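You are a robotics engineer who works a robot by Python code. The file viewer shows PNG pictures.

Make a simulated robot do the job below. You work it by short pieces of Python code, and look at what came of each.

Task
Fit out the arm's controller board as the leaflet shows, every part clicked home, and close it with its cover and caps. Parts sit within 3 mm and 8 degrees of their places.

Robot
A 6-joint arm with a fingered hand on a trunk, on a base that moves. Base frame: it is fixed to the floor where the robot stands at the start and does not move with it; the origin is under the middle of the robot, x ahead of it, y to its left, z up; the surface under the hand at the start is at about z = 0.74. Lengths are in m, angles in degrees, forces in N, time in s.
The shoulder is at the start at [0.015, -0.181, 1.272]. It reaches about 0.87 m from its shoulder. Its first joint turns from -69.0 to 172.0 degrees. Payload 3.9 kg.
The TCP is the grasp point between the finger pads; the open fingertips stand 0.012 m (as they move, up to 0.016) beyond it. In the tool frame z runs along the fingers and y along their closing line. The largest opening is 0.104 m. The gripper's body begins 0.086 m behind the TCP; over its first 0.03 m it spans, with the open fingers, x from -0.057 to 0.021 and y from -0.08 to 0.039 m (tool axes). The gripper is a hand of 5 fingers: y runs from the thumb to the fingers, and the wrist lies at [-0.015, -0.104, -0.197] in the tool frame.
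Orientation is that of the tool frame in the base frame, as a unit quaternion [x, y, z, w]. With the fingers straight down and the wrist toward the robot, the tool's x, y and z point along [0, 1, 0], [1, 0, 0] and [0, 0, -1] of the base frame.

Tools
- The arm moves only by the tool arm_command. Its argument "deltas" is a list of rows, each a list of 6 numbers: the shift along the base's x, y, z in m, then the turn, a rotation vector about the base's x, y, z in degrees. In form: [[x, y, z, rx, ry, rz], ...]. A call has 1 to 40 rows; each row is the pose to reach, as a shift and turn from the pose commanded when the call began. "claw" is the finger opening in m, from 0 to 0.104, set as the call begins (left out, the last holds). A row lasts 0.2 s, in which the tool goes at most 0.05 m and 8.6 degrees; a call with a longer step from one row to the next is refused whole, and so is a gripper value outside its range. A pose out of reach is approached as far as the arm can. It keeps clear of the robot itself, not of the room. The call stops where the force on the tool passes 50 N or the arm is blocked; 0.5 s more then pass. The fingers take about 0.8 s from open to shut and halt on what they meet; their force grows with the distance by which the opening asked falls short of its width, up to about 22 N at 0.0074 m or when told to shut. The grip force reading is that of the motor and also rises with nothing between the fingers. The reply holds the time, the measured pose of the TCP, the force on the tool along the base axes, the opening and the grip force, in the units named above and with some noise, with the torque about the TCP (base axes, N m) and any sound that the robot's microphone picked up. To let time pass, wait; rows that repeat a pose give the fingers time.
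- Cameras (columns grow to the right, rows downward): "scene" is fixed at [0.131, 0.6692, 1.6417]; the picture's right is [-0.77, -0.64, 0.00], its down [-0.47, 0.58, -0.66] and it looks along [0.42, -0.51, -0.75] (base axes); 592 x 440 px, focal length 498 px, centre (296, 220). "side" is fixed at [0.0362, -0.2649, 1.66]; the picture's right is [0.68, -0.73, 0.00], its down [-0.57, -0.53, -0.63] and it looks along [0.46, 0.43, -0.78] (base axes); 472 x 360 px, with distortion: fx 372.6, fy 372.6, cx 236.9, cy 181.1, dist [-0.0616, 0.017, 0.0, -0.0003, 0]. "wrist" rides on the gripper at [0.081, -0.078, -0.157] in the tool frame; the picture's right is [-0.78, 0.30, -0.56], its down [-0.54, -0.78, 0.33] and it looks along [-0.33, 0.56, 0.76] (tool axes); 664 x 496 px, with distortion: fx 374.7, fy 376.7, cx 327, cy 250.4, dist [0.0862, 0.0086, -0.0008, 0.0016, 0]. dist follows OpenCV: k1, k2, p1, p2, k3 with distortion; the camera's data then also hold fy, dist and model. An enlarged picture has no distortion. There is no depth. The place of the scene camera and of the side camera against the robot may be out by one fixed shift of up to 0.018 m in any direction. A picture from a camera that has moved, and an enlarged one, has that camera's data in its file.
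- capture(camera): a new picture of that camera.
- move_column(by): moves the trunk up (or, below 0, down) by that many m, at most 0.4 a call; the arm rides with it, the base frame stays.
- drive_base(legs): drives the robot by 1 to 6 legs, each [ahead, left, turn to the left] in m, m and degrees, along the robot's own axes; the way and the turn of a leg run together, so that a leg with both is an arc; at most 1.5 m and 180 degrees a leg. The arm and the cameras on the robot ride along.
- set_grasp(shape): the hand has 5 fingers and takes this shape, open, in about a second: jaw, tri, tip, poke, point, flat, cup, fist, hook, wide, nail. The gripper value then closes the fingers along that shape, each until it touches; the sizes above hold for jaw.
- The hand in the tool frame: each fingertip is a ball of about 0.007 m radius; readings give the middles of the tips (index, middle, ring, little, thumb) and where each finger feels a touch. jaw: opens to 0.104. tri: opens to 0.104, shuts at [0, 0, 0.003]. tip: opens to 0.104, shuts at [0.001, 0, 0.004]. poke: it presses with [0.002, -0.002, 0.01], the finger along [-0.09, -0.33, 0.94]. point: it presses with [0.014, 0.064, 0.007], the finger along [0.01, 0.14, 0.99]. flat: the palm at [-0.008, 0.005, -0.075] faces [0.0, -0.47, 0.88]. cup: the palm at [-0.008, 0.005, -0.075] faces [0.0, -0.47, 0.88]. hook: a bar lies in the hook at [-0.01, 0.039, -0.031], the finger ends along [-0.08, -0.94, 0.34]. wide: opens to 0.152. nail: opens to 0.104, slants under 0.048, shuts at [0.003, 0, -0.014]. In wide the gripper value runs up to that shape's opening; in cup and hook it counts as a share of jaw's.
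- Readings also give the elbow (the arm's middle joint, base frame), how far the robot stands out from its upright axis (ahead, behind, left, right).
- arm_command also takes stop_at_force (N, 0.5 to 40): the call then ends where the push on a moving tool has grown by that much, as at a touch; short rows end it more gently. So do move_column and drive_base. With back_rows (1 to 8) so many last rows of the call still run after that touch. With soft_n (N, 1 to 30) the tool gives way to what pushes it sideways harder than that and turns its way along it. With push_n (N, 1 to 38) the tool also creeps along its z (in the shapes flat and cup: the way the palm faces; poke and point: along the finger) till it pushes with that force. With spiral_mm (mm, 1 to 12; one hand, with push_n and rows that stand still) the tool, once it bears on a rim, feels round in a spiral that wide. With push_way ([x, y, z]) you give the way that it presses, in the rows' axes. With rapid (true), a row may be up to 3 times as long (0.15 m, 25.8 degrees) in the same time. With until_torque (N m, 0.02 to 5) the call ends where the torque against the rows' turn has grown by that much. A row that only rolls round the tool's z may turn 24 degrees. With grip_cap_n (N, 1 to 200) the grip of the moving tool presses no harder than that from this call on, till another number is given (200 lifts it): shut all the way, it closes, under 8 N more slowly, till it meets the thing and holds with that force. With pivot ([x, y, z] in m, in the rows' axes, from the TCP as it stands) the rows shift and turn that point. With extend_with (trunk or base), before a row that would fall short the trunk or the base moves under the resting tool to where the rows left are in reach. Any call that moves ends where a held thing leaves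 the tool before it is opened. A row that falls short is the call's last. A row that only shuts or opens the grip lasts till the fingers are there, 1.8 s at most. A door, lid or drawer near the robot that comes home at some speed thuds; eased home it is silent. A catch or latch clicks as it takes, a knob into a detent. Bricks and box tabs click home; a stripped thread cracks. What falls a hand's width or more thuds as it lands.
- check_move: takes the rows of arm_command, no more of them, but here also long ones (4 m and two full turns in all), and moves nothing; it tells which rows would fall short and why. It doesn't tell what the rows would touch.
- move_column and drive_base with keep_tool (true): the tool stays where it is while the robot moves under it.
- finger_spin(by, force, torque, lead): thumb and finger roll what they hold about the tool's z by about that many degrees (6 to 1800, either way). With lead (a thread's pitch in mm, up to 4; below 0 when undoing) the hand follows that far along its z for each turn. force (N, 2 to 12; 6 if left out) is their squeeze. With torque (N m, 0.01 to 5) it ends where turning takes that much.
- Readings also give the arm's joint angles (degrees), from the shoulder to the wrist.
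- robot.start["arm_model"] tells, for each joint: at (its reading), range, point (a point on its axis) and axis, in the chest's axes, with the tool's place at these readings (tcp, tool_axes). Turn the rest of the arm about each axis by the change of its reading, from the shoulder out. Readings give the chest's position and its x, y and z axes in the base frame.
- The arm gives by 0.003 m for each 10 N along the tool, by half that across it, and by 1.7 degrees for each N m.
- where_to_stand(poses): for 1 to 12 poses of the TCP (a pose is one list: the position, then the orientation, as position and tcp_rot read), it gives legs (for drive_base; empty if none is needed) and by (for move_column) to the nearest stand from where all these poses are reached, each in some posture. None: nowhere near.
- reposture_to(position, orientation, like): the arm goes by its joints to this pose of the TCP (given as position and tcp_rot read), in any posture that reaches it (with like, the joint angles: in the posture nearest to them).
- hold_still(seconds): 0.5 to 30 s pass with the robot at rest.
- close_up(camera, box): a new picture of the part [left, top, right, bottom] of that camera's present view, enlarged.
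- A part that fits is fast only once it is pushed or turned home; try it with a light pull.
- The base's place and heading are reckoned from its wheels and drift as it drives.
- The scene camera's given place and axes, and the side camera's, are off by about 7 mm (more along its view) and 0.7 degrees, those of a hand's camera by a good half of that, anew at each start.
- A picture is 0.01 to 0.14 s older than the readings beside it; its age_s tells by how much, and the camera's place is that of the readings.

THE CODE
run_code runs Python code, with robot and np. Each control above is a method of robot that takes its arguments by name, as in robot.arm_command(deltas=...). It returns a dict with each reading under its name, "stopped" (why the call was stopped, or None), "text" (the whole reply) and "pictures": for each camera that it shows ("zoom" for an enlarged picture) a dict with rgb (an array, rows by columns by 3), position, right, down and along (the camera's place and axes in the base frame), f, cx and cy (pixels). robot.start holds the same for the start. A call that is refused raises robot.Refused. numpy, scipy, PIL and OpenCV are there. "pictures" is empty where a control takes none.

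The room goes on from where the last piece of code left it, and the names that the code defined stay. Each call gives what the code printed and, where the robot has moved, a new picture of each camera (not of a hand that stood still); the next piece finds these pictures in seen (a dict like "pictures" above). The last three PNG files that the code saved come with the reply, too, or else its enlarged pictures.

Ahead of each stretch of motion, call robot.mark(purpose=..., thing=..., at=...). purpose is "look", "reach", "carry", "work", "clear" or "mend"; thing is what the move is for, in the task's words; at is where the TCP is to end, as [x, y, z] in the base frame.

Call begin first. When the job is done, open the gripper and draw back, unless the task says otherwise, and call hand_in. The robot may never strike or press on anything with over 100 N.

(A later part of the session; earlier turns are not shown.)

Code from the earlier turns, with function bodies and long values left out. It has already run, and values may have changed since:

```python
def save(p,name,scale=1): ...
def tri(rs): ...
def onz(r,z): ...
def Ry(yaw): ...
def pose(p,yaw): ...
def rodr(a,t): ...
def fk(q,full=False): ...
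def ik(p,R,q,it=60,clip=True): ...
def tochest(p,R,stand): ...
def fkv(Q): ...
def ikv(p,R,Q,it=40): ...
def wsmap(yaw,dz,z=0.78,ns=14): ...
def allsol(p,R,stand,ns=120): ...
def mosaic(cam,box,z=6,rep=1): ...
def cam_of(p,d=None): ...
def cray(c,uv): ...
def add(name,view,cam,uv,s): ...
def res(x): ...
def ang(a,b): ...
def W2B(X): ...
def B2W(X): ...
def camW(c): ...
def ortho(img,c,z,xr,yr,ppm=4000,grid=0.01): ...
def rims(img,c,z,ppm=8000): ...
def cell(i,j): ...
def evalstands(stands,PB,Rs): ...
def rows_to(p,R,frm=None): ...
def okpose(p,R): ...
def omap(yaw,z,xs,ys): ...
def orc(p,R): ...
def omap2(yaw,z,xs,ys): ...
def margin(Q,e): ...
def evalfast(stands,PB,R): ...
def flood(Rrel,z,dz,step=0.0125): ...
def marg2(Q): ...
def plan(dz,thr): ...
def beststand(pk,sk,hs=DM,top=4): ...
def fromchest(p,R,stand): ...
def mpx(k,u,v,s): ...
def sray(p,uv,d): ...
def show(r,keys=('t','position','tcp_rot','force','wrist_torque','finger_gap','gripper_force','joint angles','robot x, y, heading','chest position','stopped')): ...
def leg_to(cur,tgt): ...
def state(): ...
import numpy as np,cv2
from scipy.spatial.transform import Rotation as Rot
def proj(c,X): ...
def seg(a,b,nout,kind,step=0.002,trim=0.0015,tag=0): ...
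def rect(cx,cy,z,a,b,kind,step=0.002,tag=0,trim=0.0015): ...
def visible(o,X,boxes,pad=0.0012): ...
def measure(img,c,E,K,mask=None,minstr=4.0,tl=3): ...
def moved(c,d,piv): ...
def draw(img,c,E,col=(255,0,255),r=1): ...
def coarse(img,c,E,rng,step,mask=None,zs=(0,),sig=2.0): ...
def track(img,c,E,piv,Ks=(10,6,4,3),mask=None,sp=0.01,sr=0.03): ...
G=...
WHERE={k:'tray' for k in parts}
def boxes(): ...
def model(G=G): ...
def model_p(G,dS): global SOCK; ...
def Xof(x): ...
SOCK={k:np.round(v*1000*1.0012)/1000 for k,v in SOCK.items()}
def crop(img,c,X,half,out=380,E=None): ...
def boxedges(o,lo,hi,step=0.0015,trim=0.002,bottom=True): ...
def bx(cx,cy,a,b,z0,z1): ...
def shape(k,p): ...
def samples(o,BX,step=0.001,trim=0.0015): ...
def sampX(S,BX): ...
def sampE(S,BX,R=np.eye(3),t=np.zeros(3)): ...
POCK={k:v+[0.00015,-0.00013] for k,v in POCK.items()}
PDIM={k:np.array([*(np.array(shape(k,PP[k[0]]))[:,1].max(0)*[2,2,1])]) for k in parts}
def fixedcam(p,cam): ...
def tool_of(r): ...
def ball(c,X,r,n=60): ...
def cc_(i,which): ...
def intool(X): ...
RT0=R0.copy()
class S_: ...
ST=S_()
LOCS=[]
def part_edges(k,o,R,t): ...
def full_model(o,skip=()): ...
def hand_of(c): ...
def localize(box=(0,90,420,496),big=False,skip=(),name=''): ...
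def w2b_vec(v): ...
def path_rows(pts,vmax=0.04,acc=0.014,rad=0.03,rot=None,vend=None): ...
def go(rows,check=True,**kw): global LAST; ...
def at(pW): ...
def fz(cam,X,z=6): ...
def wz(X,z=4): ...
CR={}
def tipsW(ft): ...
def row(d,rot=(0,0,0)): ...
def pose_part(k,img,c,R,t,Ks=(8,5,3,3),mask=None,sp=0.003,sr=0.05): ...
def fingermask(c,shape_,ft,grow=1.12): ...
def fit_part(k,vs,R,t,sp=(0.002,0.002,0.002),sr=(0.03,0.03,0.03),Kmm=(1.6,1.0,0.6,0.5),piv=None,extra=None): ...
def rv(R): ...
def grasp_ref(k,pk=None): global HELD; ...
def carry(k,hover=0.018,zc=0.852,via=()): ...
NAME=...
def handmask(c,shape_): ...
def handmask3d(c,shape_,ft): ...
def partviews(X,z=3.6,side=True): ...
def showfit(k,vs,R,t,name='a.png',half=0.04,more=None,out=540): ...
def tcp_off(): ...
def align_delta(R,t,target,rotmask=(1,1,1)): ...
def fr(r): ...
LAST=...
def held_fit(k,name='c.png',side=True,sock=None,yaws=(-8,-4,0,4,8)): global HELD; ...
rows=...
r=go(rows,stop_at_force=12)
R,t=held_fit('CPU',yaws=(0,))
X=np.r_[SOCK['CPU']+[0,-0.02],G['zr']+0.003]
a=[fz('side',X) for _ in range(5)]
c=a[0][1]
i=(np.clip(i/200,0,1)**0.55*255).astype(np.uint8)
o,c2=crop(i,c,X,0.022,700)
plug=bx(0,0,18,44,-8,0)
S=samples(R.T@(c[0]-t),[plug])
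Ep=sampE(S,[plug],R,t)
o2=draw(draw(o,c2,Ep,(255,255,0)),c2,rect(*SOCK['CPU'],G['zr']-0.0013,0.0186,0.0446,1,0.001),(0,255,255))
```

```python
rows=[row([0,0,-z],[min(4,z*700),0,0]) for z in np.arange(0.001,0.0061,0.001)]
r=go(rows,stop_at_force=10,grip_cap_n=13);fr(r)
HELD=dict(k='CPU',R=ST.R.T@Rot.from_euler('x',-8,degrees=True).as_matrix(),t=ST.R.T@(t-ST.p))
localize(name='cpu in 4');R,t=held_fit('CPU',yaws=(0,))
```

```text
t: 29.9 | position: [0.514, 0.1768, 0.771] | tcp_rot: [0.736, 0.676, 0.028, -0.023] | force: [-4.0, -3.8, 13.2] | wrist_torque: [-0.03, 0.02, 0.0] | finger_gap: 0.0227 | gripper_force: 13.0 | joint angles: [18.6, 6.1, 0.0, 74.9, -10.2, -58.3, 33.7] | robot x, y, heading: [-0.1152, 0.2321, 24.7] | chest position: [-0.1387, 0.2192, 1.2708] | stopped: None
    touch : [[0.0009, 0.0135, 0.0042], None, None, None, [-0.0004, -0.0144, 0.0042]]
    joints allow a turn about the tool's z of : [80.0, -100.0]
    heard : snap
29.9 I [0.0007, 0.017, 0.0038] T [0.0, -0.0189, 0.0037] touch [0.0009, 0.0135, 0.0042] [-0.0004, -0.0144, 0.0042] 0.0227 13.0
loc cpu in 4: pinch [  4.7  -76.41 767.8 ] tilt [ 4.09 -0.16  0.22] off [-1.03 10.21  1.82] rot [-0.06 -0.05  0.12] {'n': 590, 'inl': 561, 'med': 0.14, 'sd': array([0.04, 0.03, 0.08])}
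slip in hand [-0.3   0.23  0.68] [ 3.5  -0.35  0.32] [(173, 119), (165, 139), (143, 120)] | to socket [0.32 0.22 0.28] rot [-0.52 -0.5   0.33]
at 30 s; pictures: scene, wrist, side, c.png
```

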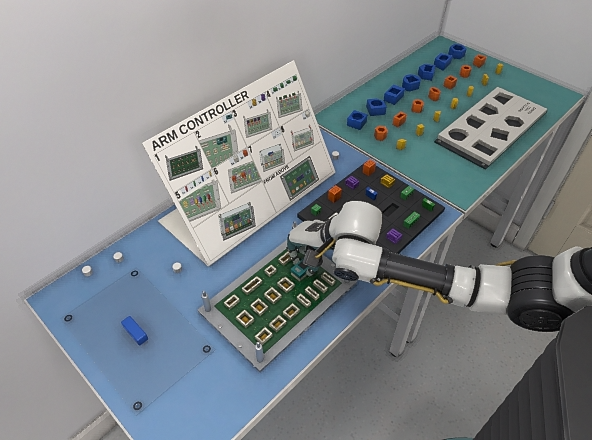

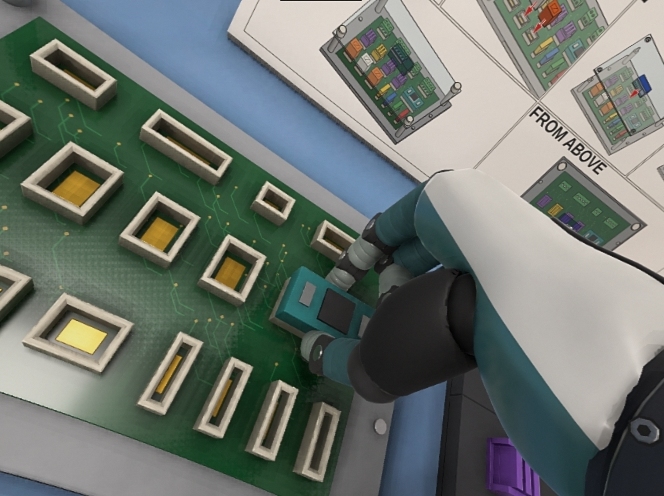

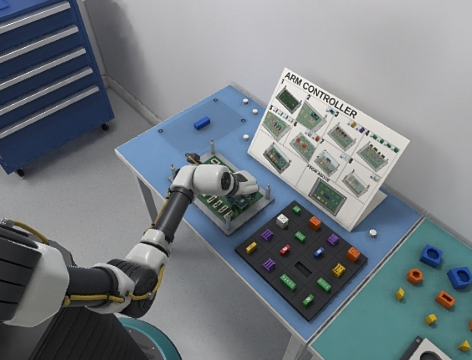

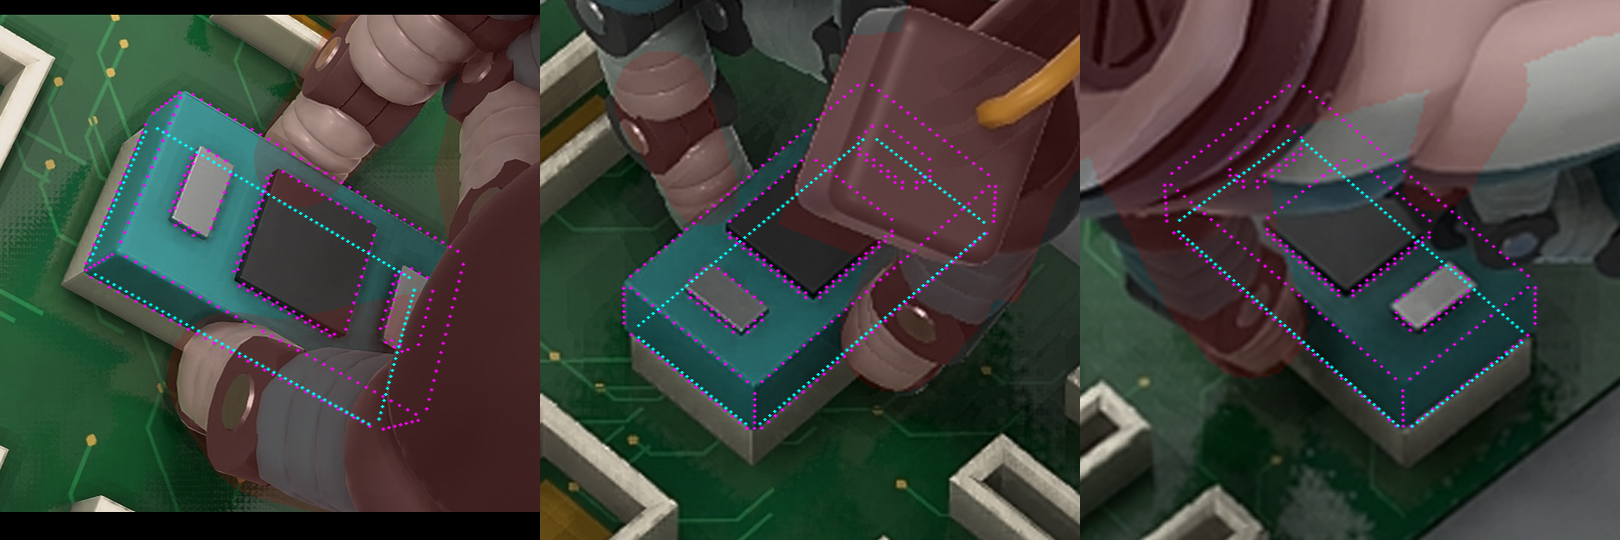

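```python
robot.mark(purpose='work',thing=NAME['CPU'],at=at(ST.p))
r=go([row([-0.0003,-0.0005,0.004],[-1.5,0,0]),row([-0.0005,-0.001,0.008],[-3,0,0])]+[row([-0.0005,-0.001,0.0098],[-4,0,0])]*3,grip_cap_n=9);fr(r)
HELD=dict(k='CPU',R=ST.R.T@Rot.from_euler('x',4,degrees=True).as_matrix(),t=ST.R.T@(t-ST.p))
localize(name='cpu pull');R,t=held_fit('CPU',yaws=(0,))
```

```text
t: 31.0 | position: [0.5133, 0.1766, 0.7735] | tcp_rot: [0.736, 0.677, 0.001, 0.0] | force: [0.8, -1.1, -0.7] | wrist_torque: [-0.02, -0.05, 0.01] | finger_gap: 0.0218 | gripper_force: 9.3 | joint angles: [19.3, 4.5, 0.0, 74.5, -15.0, -60.4, 33.1] | robot x, y, heading: [-0.1151, 0.2321, 24.7] | chest position: [-0.136, 0.2199, 1.2712] | stopped: None
    mean force : [1.33, -1.37, -0.64]
    touch : [[0.0, 0.0133, 0.0041], None, None, None, [-0.0004, -0.0125, 0.0031]]
    joints allow a turn about the tool's z of : [80.0, -100.0]
31.0 I [0.0006, 0.0191, 0.0045] T [0.0002, -0.018, 0.0031] touch [0.0, 0.0133, 0.0041] [-0.0004, -0.0125, 0.0031] 0.0218 9.3
loc cpu pull: pinch [  3.22 -76.37 769.64] tilt [0.05 0.   0.3 ] off [0.04 9.99 2.43] rot [-0.17  0.15  0.12] {'n': 594, 'inl': 564, 'med': 0.13, 'sd': array([0.04, 0.03, 0.07])}
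slip in hand [ 1.34  0.34 -1.79] [-0.39 -0.64  0.08] [(173, 107), (113, 100), (177, 142)] | to socket [0.16 0.26 0.44] rot [-0.43 -0.49  0.15]
at 31 s; pictures: scene, wrist, side, c.png
```

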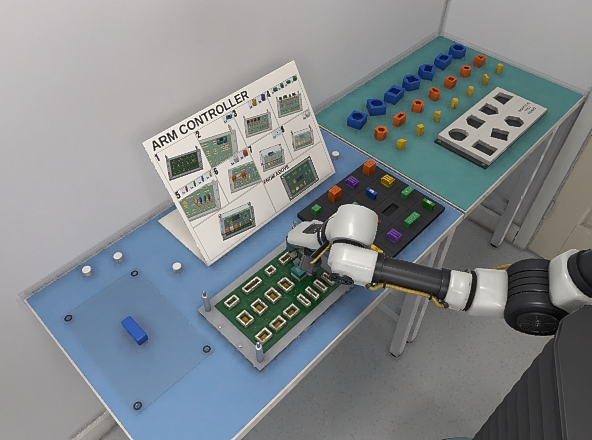

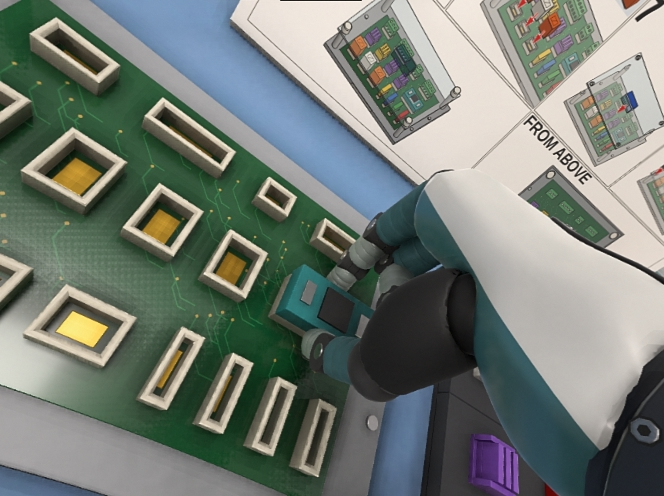

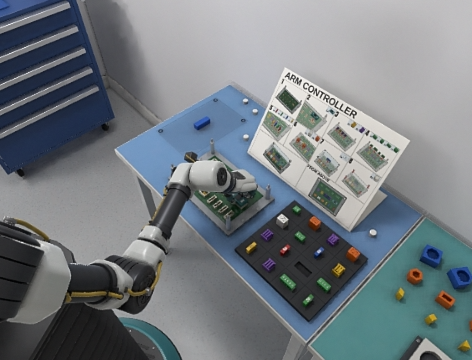

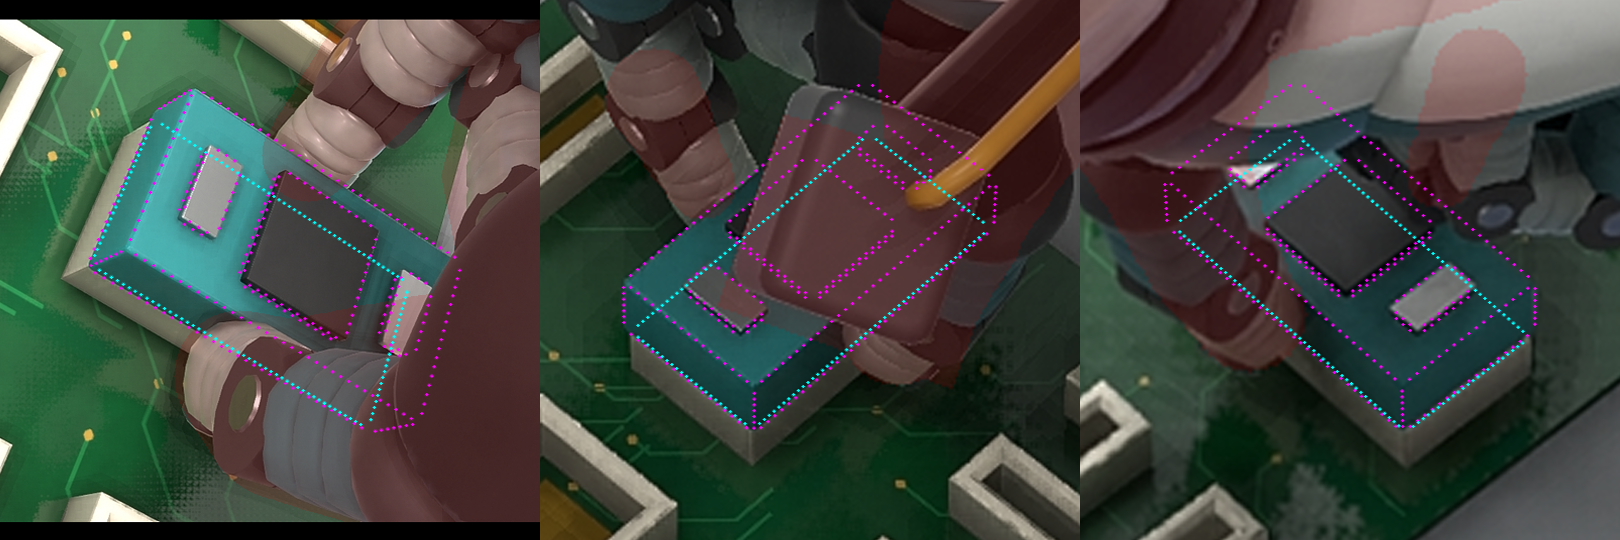

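```python
r=go([row([0.0005,-0.0005,0.002])]+[row([0.0005,-0.0005,0.004])]*3);fr(r)
```

```text
t: 31.9 | position: [0.5118, 0.1753, 0.7747] | tcp_rot: [0.736, 0.677, 0.001, -0.001] | force: [2.0, 1.2, -7.1] | wrist_torque: [-0.02, 0.0, 0.0] | finger_gap: 0.0208 | gripper_force: 9.0 | joint angles: [19.1, 4.5, 0.0, 75.3, -14.8, -60.9, 32.9] | robot x, y, heading: [-0.1152, 0.2321, 24.7] | chest position: [-0.1346, 0.2192, 1.2705] | stopped: None
    mean force : [1.65, 0.5, -6.7]
    touch : [[0.0, 0.0147, 0.0037], None, None, None, [0.001, -0.013, 0.003]]
    joints allow a turn about the tool's z of : [80.0, -100.0]
31.9 I [0.0006, 0.0191, 0.0045] T [0.0014, -0.0182, 0.0025] touch [0.0, 0.0147, 0.0037] [0.001, -0.013, 0.003] 0.0208 9.0
at 32 s; pictures: scene, wrist, side
```

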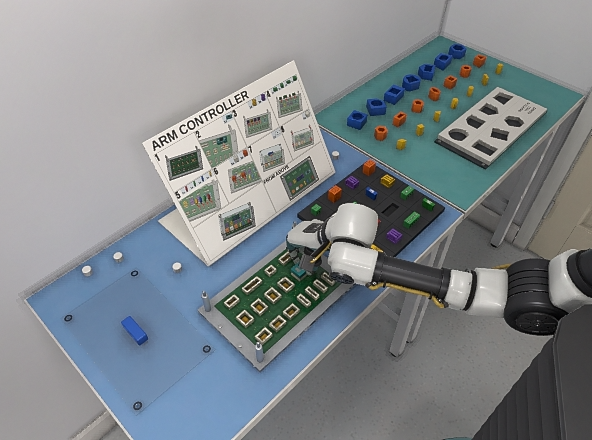

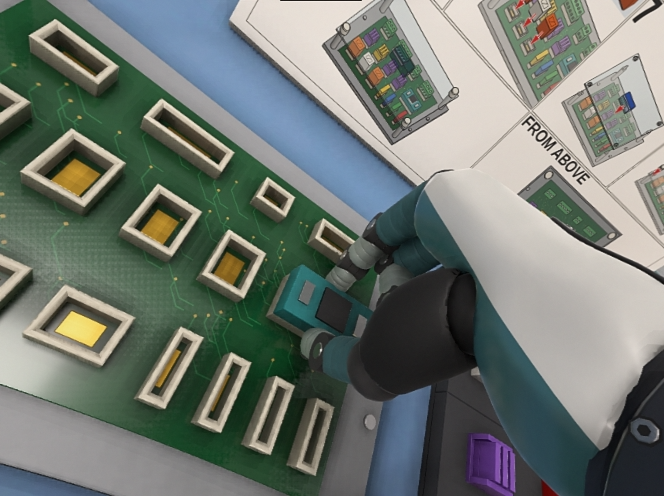

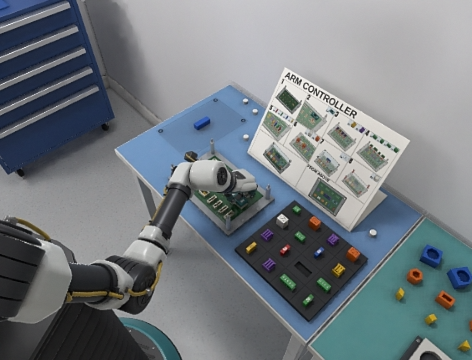

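```python
WHERE['CPU']='board';ST.dyaw=-0.6
ST.p=ST.p+[0.0005,-0.0005,0.0045]
GH={'D':0.0098,'T':0.0108,'F':0.0115,'R':0.014};WID={'D':0.027,'T':0.016,'F':0.028,'R':0.020}
def quiet(r):
    s=f"t {r['t']} F {r.get('mean force',r['force'])} gap {r['finger_gap']} grip {r['gripper_force']} q {r['joint angles']}"
    if r.get('stopped'):s+=' STOP '+r['stopped'][:70]
    if 'heard' in r:s+=' HEARD '+str(r['heard'])
    tc=r.get('touch')
    if tc:s+=f" touch {[(i,x) for i,x in enumerate(tc) if x]}"
    ex=[k for k in r if k not in('stopped','text','t','position','tcp_rot','force','wrist_torque','finger_gap','gripper_force','shape','fingertips','joint angles','elbow','trunk travel left (down, up)','robot x, y, heading','stands out','chest position','chest axes','pictures','touch','heard','mean force',"joints allow a turn about the tool's z of") and not k.startswith('stopped in')]
    for k in ex:s+=f" | {k}: {r[k]}"
    print(s)
show=quiet
def square(): return -np.degrees(Rot.from_matrix(ST.R@RT0.T).as_rotvec())
def predict_off(pW):
    d=np.array(pW)-ST.p;Rz=Rot.from_euler('z',ST.dyaw,degrees=True);ST.off=ST.off+d-Rz.apply(d)
def approach(k,claw,zc=0.838,via=(),pk=None):
    top=PDIM[k][2];P=POCK[pk or k];tgt=np.r_[P,G['zt']+top+0.014];p=ST.p
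    robot.mark(purpose='reach',thing=NAME[k],at=at(np.r_[P,G['zt']+GH[k[0]]]))
    pts=[[p[0],p[1],zc]]+[[v[0],v[1],zc] for v in via]+[[tgt[0],tgt[1],zc],tgt]
    rows=path_rows([np.array(q)-p for q in pts],rad=0.04,rot=square())
    go([row([0,0,0.0005])]+rows,claw=claw);predict_off(tgt)
    localize(name=k+' hover',big=True);print('   err',((ST.p-tgt)*1000).round(2))
robot.mark(purpose='clear',thing=NAME['CPU'],at=at(ST.p+[0,0,0.05]))
ST.p=ST.p-[0,0,0.003]
r=go([row([0,0,-0.003])],claw=0.039)
approach('D2',0.039);save(draw(ST.img,ST.c,ST.E),'a.png',0.7)
```

```text
t 33.4 F [-0.2, 0.3, 0.0] gap 0.037 grip 0.1 q [19.3, 4.6, 0.0, 74.7, -14.9, -60.6, 33.1]
t 37.3 F [-0.1, -0.2, -0.2] gap 0.037 grip 0.0 q [-0.4, 50.1, 0.0, 72.6, 36.8, -42.4, 24.4]
loc D2 hover: pinch [  38.05 -419.56  785.99] tilt [ 0.05 -0.23 -0.22] off [ 2.38 10.36  1.63] rot [-0.04 -0.07  0.1 ] {'n': 747, 'inl': 630, 'med': 0.44, 'sd': array([0.08, 0.06, 0.13])}
   err [-2.14 -1.46 -0.92]
at 37 s; pictures: scene, wrist, side, a.png
```

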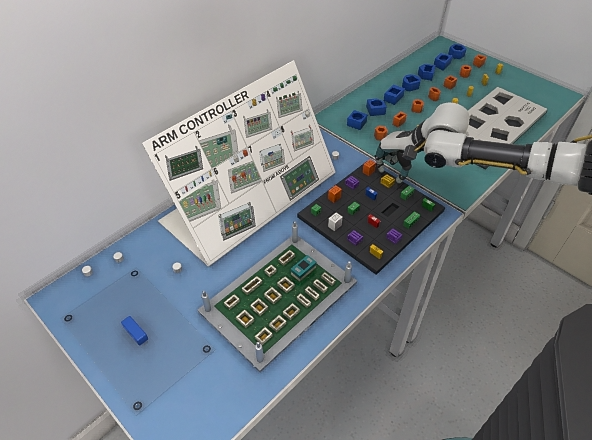

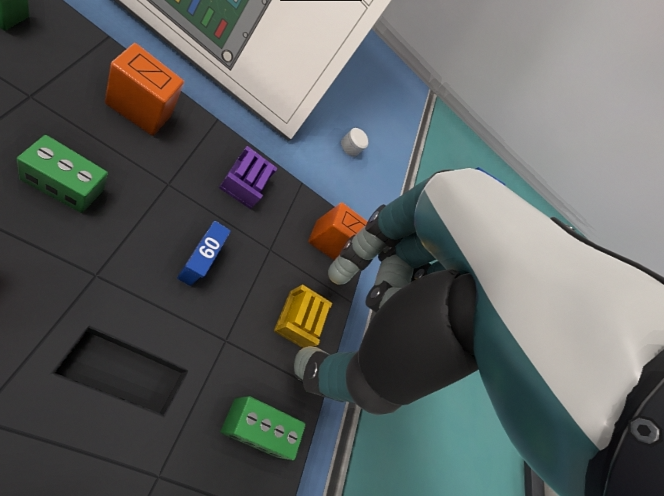

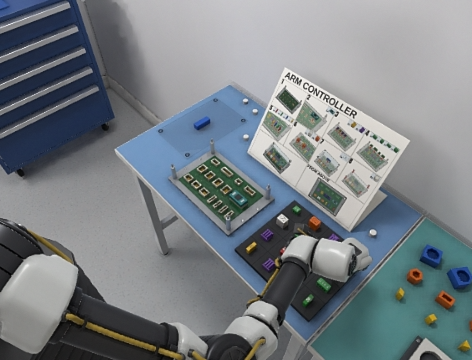

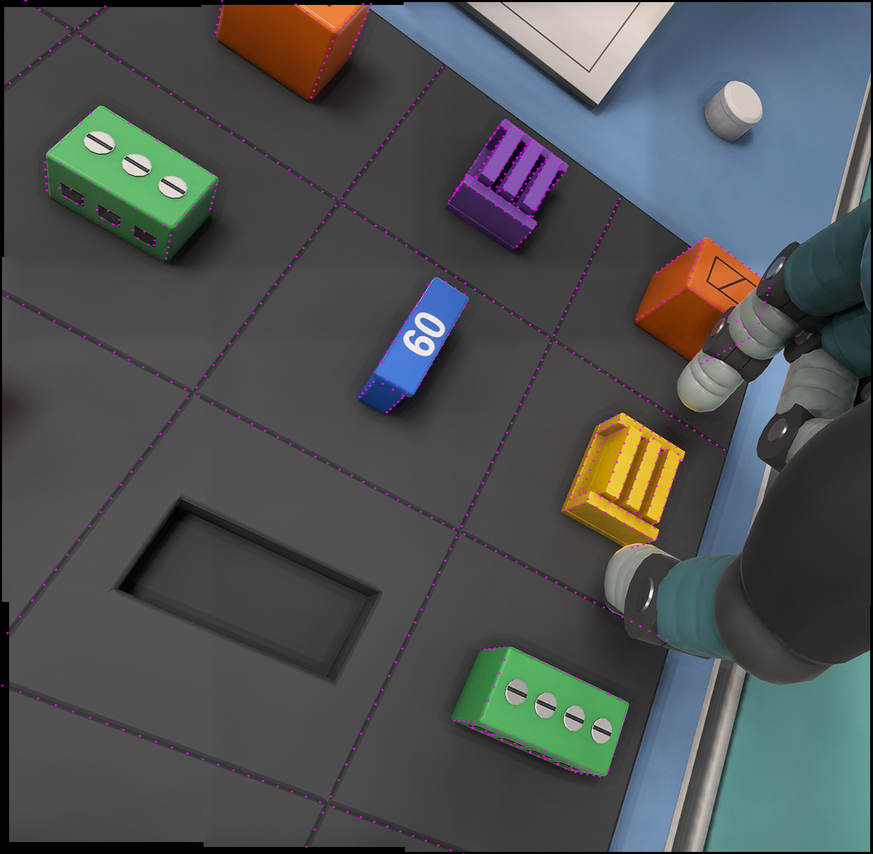

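```python
iw,cw=wz(ST.p+[0.01,0,0.02],2.6);is_,cs=fz('scene',ST.p+[0.01,0,0.02]);id_,cd=fz('side',ST.p+[0.01,0,0.02])
C3=[crop(i,c,ST.p+[0.01,-0.005,0.022],0.055,560) for i,c in((iw,cw),(is_,cs),(id_,cd))]
save(np.hstack([c[0] for c in C3]),'a.png')
pH,RH=hand_of(LOCS[0]['c'])
for nm,a,b in(('index DIP',(113,195),(506,68)),('mid DIP',(425,148),(632,300)),('thumb IP',(655,475),(340,660))):
    X,e=tri([cray(CR['s'][1],a),cray(CR['w'][1],b)]);print(nm,(RH.T@(X-pH)*1000).round(1),np.round(e,4))
```

```text
index DIP [  8.4  35.6 -13.9] [0.0004 0.0004]
mid DIP [ -3.    4.3 -34.4] [0.0002 0.0002]
thumb IP [  7.7 -37.1 -20.3] [0.0002 0.0002]
at 37 s; pictures: a.png
```

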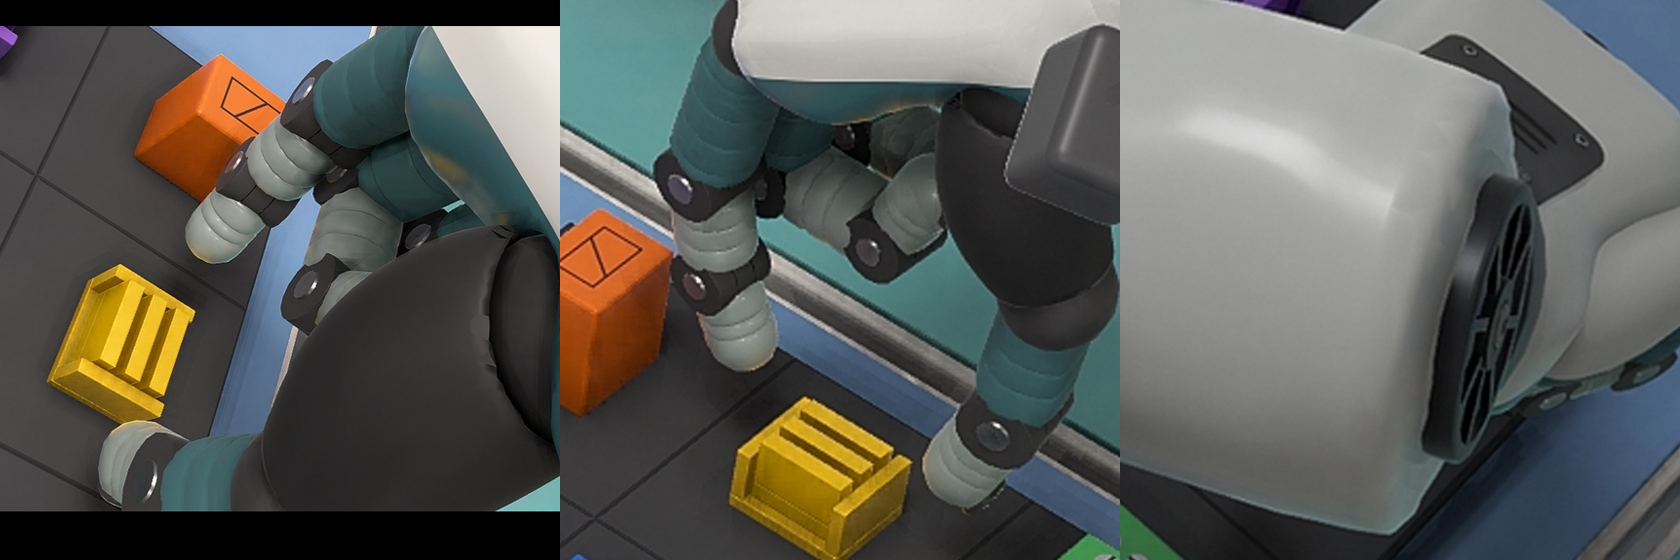

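```python
def grip(k,pk=None,F=9):
    goal=np.r_[POCK[pk or k],G['zt']+GH[k[0]]];d=goal-ST.p;rot=square()
    rows=path_rows([[d[0],d[1],d[2]*0.35],d],vmax=0.005,acc=0.004,rot=rot)
    r=go(rows+rows[-1:],stop_at_force=5)
    localize(name=k+' down');e=goal-ST.p;print('   err',(-e*1000).round(2))
    if r['stopped']: raise RuntimeError('touched on the way down')
    if abs(e[0])>0.0015 or abs(e[1])>0.0012 or abs(e[2])>0.002:
        go([row(e)]*2,stop_at_force=5)
    r=go([row([0,0,0])]*2,claw=WID[k[0]]-0.012,grip_cap_n=F)
    localize(name=k+' held')
    vs,R,t=grasp_ref(k,pk);showfit(k,vs,R,t,'a.png',half=0.032);WHERE[k]='hand'
    return r
def grasp_ref(k,pk=None):
    global HELD
    t0=np.r_[POCK[pk or k],G['zt']];vs=partviews(t0+[0,0,0.008],side=False)
    R,t,info=fit_part(k,vs,np.eye(3),t0,sp=(0.0005,0.0005,0.0002),sr=(0.015,0.015,0.02))
    HELD=dict(k=k,R=ST.R.T@R,t=ST.R.T@(t-ST.p))
    print('in pocket: shift',((t-t0)*1000).round(2),'rot',rv(R),info,'in hand',(HELD['t']*1000).round(2))
    return vs,R,t
def carry(k,hover=0.014,zc=0.852,via=()):
    tgt=np.r_[SOCK[k],G['zr']+hover]-ST.R@HELD['t']
    robot.mark(purpose='carry',thing=NAME[k],at=at(tgt-[0,0,hover]))
    p=ST.p;pts=[[p[0],p[1],zc]]+[[v[0],v[1],zc] for v in via]+[[tgt[0],tgt[1],zc],tgt]
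    rows=path_rows([np.array(q)-p for q in pts],rad=0.04)
    r=go(rows+rows[-1:]);predict_off(tgt);localize(name=k+' over',big=True)
    return held_fit(k,'b.png',yaws=(-3,0,3))
grip('D2');R,t=carry('D2')
```

```text
t 39.1 F [-0.7, -0.8, -0.6] gap 0.037 grip 0.0 q [3.5, 46.5, 0.0, 67.5, 35.5, -41.7, 20.2]
loc D2 down: pinch [  40.97 -416.85  765.86] tilt [-0.3   0.22 -0.27] off [ 2.26 11.24  1.02] rot [-0.18 -0.07  0.08] {'n': 679, 'inl': 572, 'med': 0.51, 'sd': array([0.05, 0.04, 0.12])}
   err [0.78 1.25 0.99]
t 39.7 F [0.5, 0.0, 0.5] gap 0.037 grip 0.1 q [3.4, 46.6, 0.0, 67.2, 35.8, -41.4, 19.9]
t 41.2 F [0.23, -0.35, 0.12] gap 0.0247 grip 9.1 q [3.4, 46.6, 0.0, 67.2, 35.8, -41.4, 19.9] touch [(0, [0.001, 0.0143, 0.0032]), (4, [-0.0001, -0.0137, 0.002])]
loc D2 held: pinch [  40.69 -419.06  765.04] tilt [-0.47  0.43 -0.26] off [3.03 9.91 2.48] rot [-0.35  0.22  0.14] {'n': 686, 'inl': 540, 'med': 0.46, 'sd': array([0.07, 0.03, 0.14])}
in pocket: shift [-0.49 -0.04  0.33] rot [-0.97  0.47  0.01] [(191, 185), (214, 202)] in hand [ 0.99 -0.92  9.64]
t 45.2 F [-0.6, 0.6, 0.1] gap 0.0247 grip 9.7 q [32.6, -8.2, 0.0, 55.5, -30.9, -58.2, 42.1] touch [(0, [0.0004, 0.0128, 0.004]), (4, [0.0009, -0.0136, 0.0015])]
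loc D2 over: pinch [  5.71  53.27 785.85] tilt [-0.3   0.47 -0.26] off [-0.67 10.69  1.89] rot [-0.14  0.06  0.16] {'n': 417, 'inl': 394, 'med': 0.21, 'sd': array([0.05, 0.06, 0.11])}
slip in hand [-0.17 -0.08 -0.03] [0.37 0.3  0.64] [(187, 159), (64, 29), (199, 190)] | to socket [ 0.54  2.13 13.48] rot [-0.43  0.8   0.65]
at 45 s; pictures: scene, wrist, side, a.png, b.png
```

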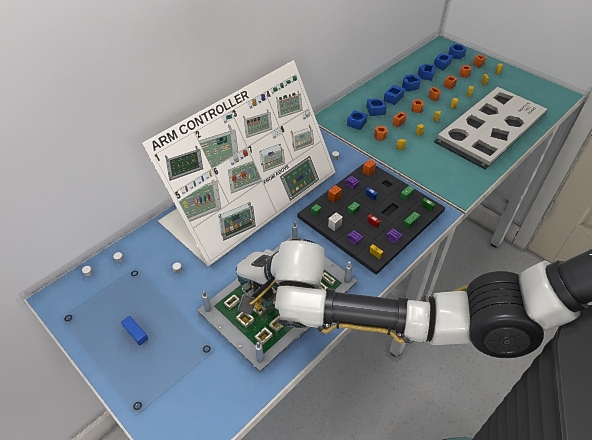

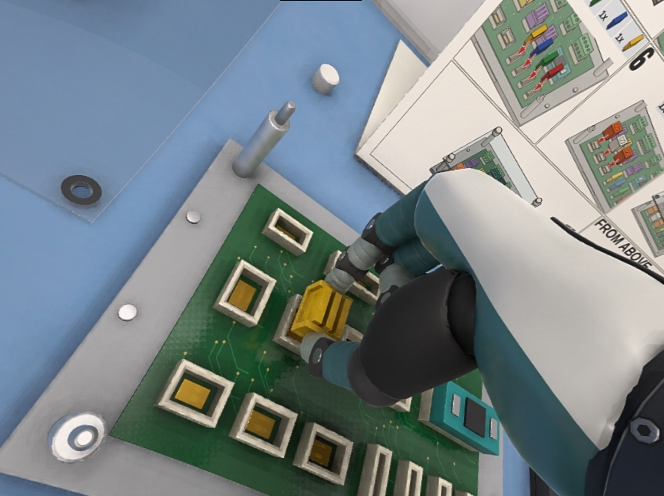

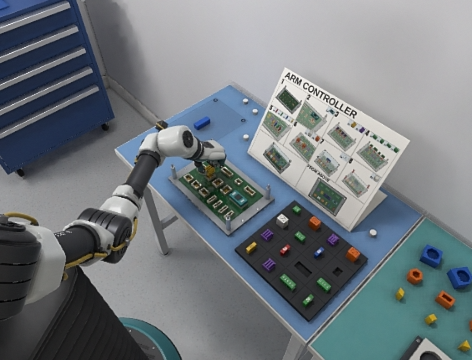

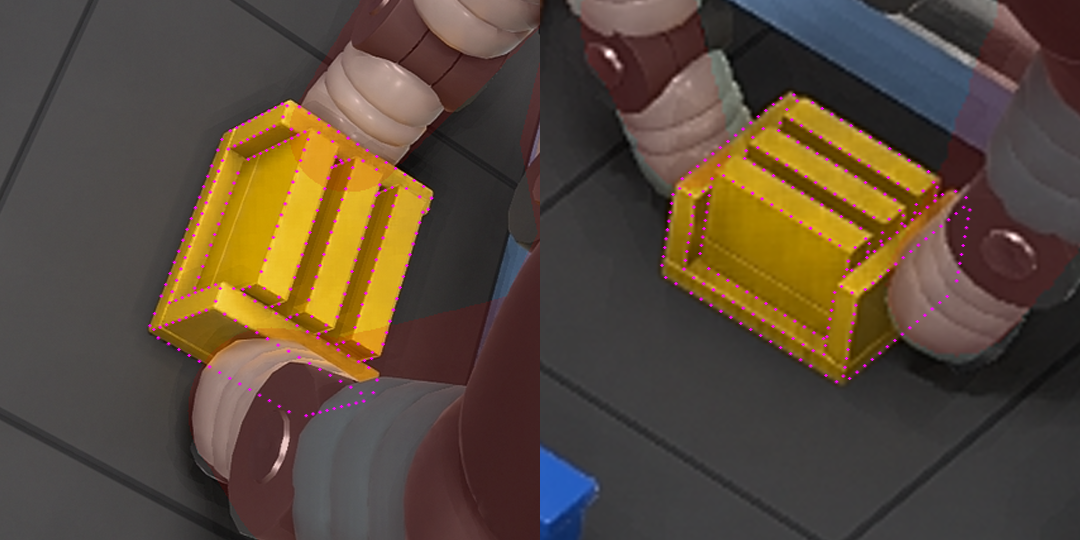

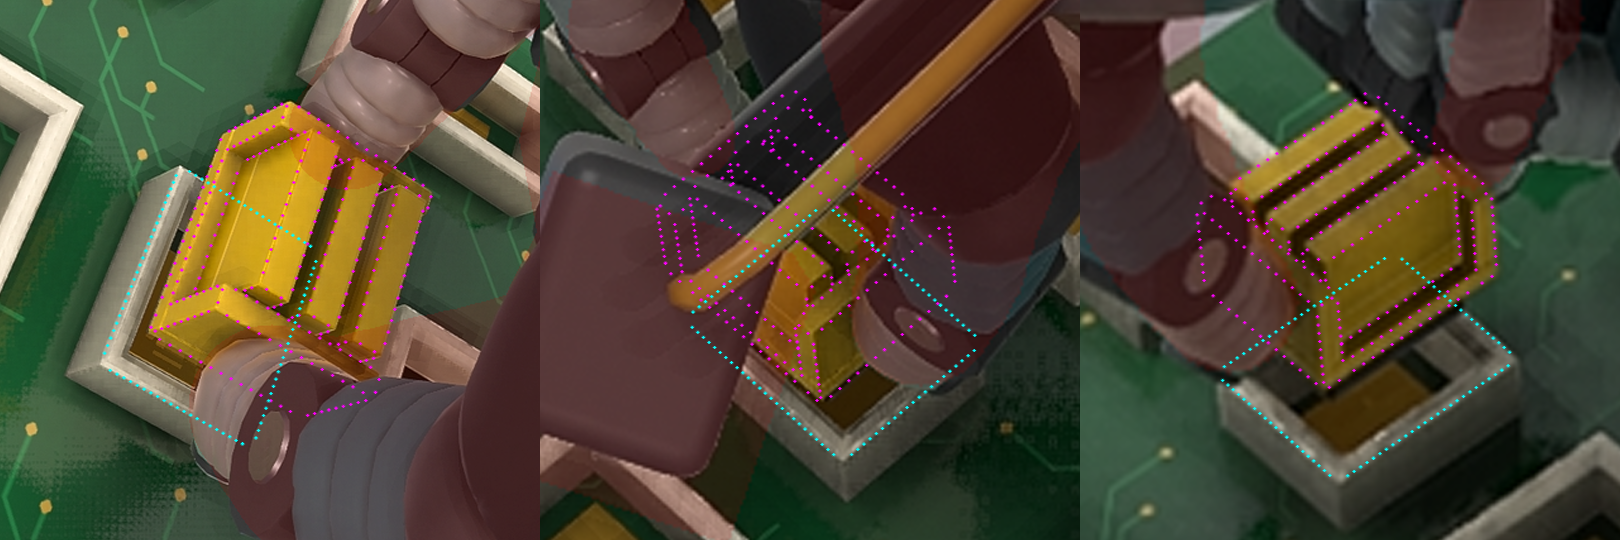

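```python
def sethold(k,R,t):
    global HELD
    HELD=dict(k=k,R=ST.R.T@R,t=ST.R.T@(t-ST.p))
def aim(R,t,k,h,lim=0.7):
    "shift and turn that put the plug's foot over the socket with the seat h above the rim"
    e=rv(R);m=[1.0*(abs(e[0])>1.2),1.0*(abs(e[1])>1.2),1.0*(abs(e[2])>lim)]
    foot=t+R@[0,0,-0.007]
    return align_delta(R,foot,np.r_[SOCK[k],G['zr']+h-0.007],m)
def mouth(k,R,t,h=0.009):
    sethold(k,R,t);d,rot=aim(R,t,k,h)
    r=go([row([d[0],d[1],d[2]*0.5],rot),row(d,rot),row(d,rot)],stop_at_force=5)
    localize(name=k+' mouth');R,t=held_fit(k,'b.png',yaws=(0,))
    print('   foot',((t+R@[0,0,-0.007]-np.r_[SOCK[k],G['zr']])*1000).round(2));return R,t
R,t=mouth('D2',R,t)
```

```text
t 46.1 F [-0.5, -0.4, -1.1] gap 0.0247 grip 9.0 q [32.3, -7.9, 0.0, 55.3, -30.7, -57.6, 42.2] touch [(0, [0.0004, 0.0114, 0.0044]), (4, [0.0, -0.0149, 0.0035])]
loc D2 mouth: pinch [  5.64  50.51 781.52] tilt [-0.25  0.45 -0.25] off [-0.83 10.39  1.3 ] rot [-0.07  0.13  0.11] {'n': 413, 'inl': 391, 'med': 0.23, 'sd': array([0.05, 0.06, 0.11])}
slip in hand [-0.11  0.16  0.13] [ 0.59 -0.04 -0.05] [(190, 175), (55, 44), (203, 184)] | to socket [ 0.37 -0.46  9.27] rot [0.21 0.74 0.61]
   foot [ 0.28 -0.43  2.27]
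at 46 s; pictures: scene, wrist, side, b.png
```

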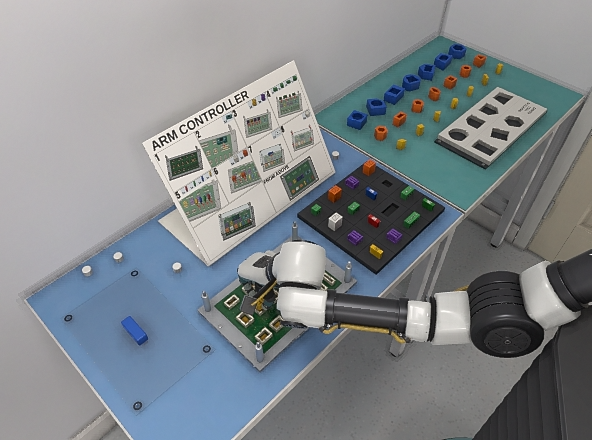

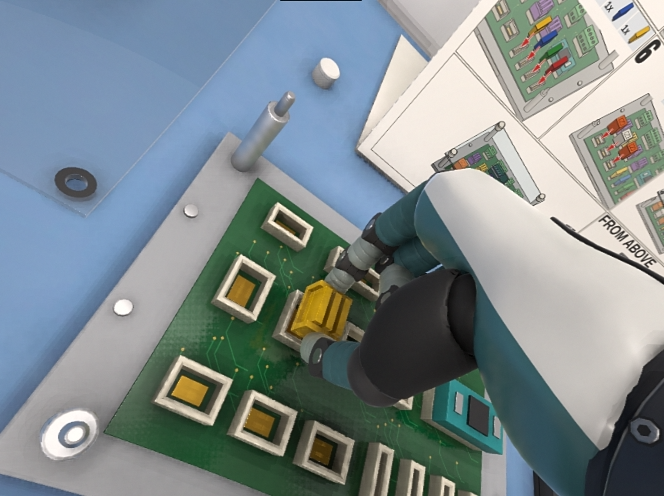

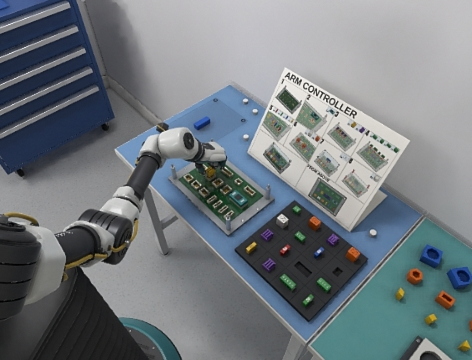

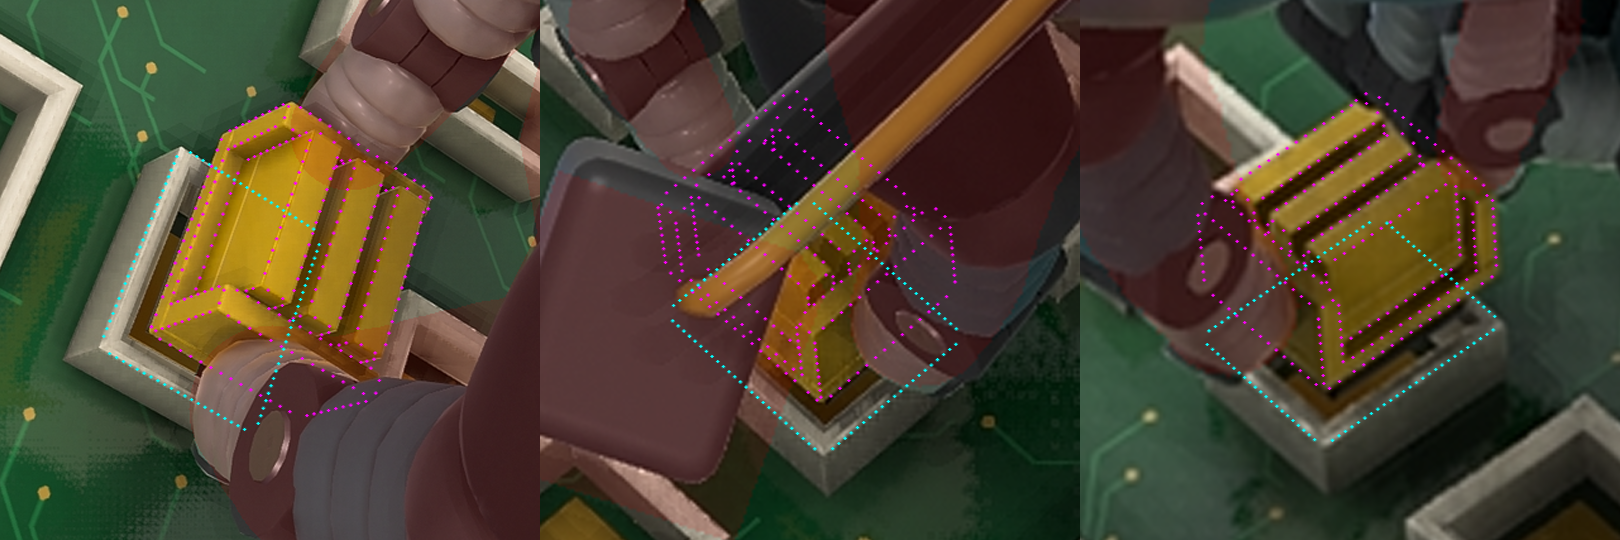

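```python
def push(k,R,t,over=0.002,stop=7,step=0.0015,gain=0.9):
    sethold(k,R,t);d,rot=aim(R,t,k,0.0);h=-d[2];d=d*gain
    robot.mark(purpose='work',thing=NAME[k],at=at(ST.p-[0,0,h]))
    zs=np.r_[0.0004,np.arange(0.0014,h+over,step),h+over]
    z0=LAST['position'][2]
    r=go([row([d[0],d[1],-z],rot) for z in zs]+[row([d[0],d[1],-zs[-1]],rot)],stop_at_force=stop)
    print('   sank',round((z0-r['position'][2])*1000,1),'of',round(h*1000,1));return r
r=push('D2',R,t)
localize(name='D2 in');R,t=held_fit('D2','b.png',yaws=(0,))
```

```text
t 48.2 F [0.6, 0.7, 1.2] gap 0.0244 grip 9.0 q [32.6, -7.8, 0.0, 54.0, -30.9, -56.7, 42.8] STOP stopped in row 8: the force on the tool changed by as much as was aske touch [(0, [-0.0003, 0.0103, 0.003]), (4, [-0.0001, -0.0157, 0.003])]
   sank 3.2 of 9.3
loc D2 in: pinch [  6.33  51.46 777.27] tilt [-0.24  0.48 -0.25] off [-0.68 10.76  2.52] rot [-0.12  0.08  0.14] {'n': 403, 'inl': 368, 'med': 0.23, 'sd': array([0.04, 0.05, 0.1 ])}
slip in hand [-1.01 -0.64  0.15] [-0.48 -1.35  0.38] [(197, 180), (71, 61), (209, 202)] | to socket [ 0.04 -0.15  5.18] rot [-0.27 -0.57  0.98]
at 48 s; pictures: scene, wrist, side, b.png
```

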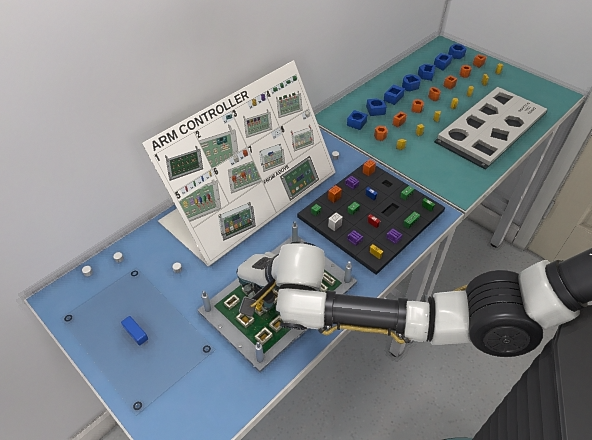

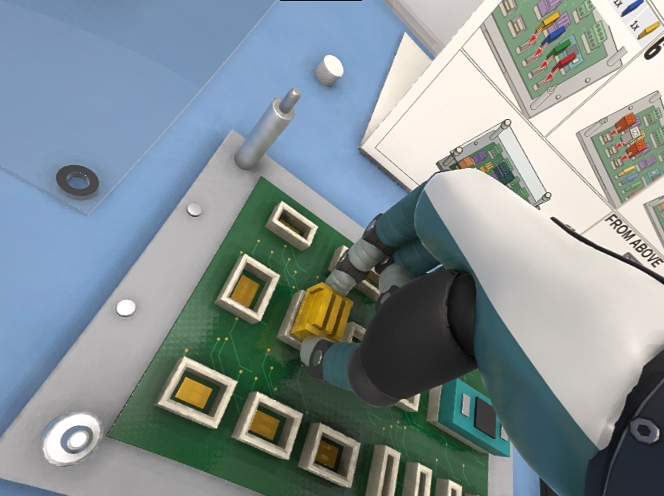

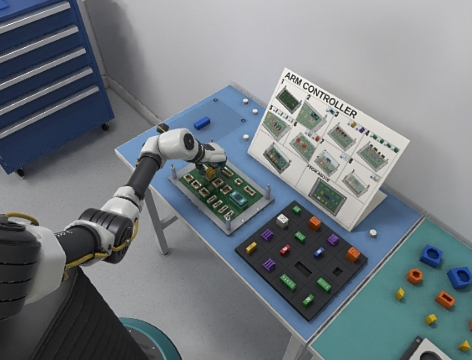

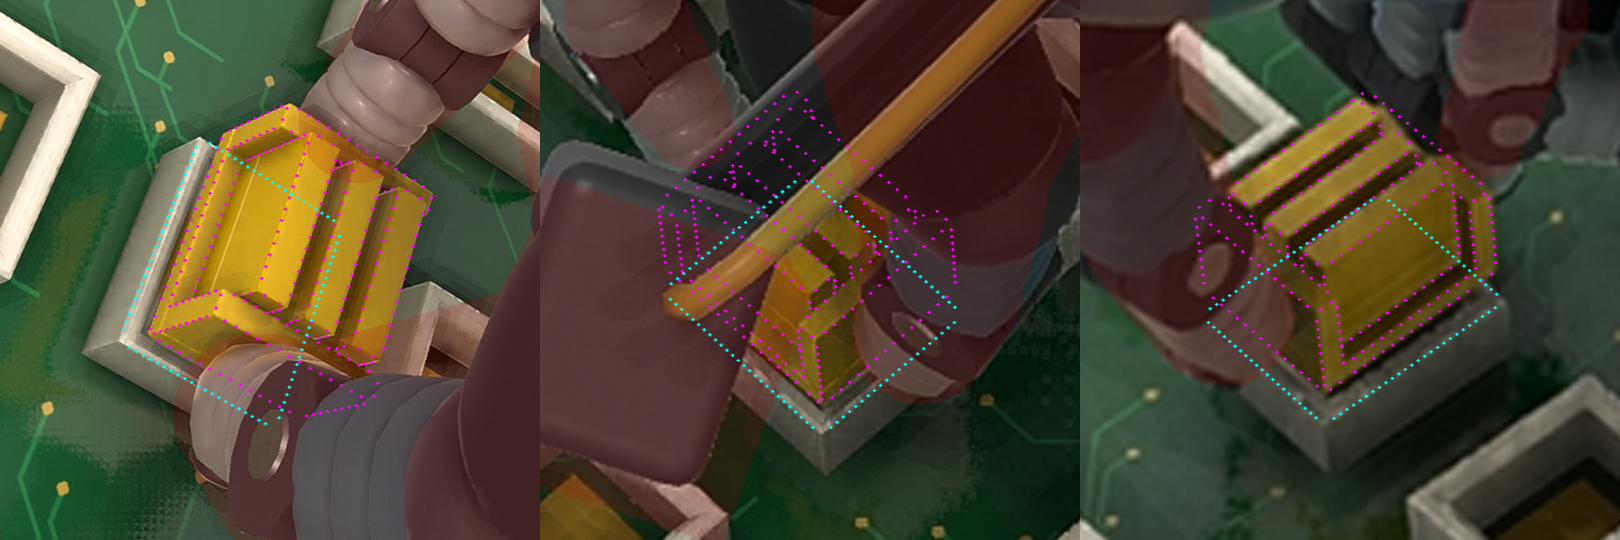

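```python
z0=LAST['position'][2]
zs=np.arange(0.002,0.0161,0.002)
r=go([row([-z*0.06,-z*0.06,-z]) for z in zs]+[row([-zs[-1]*0.06,-zs[-1]*0.06,-zs[-1]])],stop_at_force=20,grip_cap_n=12);print(z0-r['position'][2])
localize(name='D2 in2');R,t=held_fit('D2','b.png',yaws=(0,))
```

```text
t 50.2 F [-1.7, 0.5, 15.0] gap 0.023 grip 11.9 q [32.8, -7.5, 0.0, 51.7, -31.4, -54.6, 44.1] HEARD snap touch [(0, [0.0013, 0.0114, 0.0028]), (4, [0.0001, -0.016, 0.0031])]
0.007299999999999973
loc D2 in2: pinch [  6.38  51.04 770.64] tilt [ 0.04  0.04 -0.26] off [-1.01  9.64  2.34] rot [0.04 0.2  0.08] {'n': 372, 'inl': 349, 'med': 0.28, 'sd': array([0.04, 0.05, 0.1 ])}
slip in hand [-1.08 -0.22  2.05] [-0.69 -0.26  1.12] [(188, 164), (49, 32), (199, 188)] | to socket [ 0.09 -0.1   0.44] rot [-0.2   0.07  1.72]
at 50 s; pictures: scene, wrist, side, b.png
```

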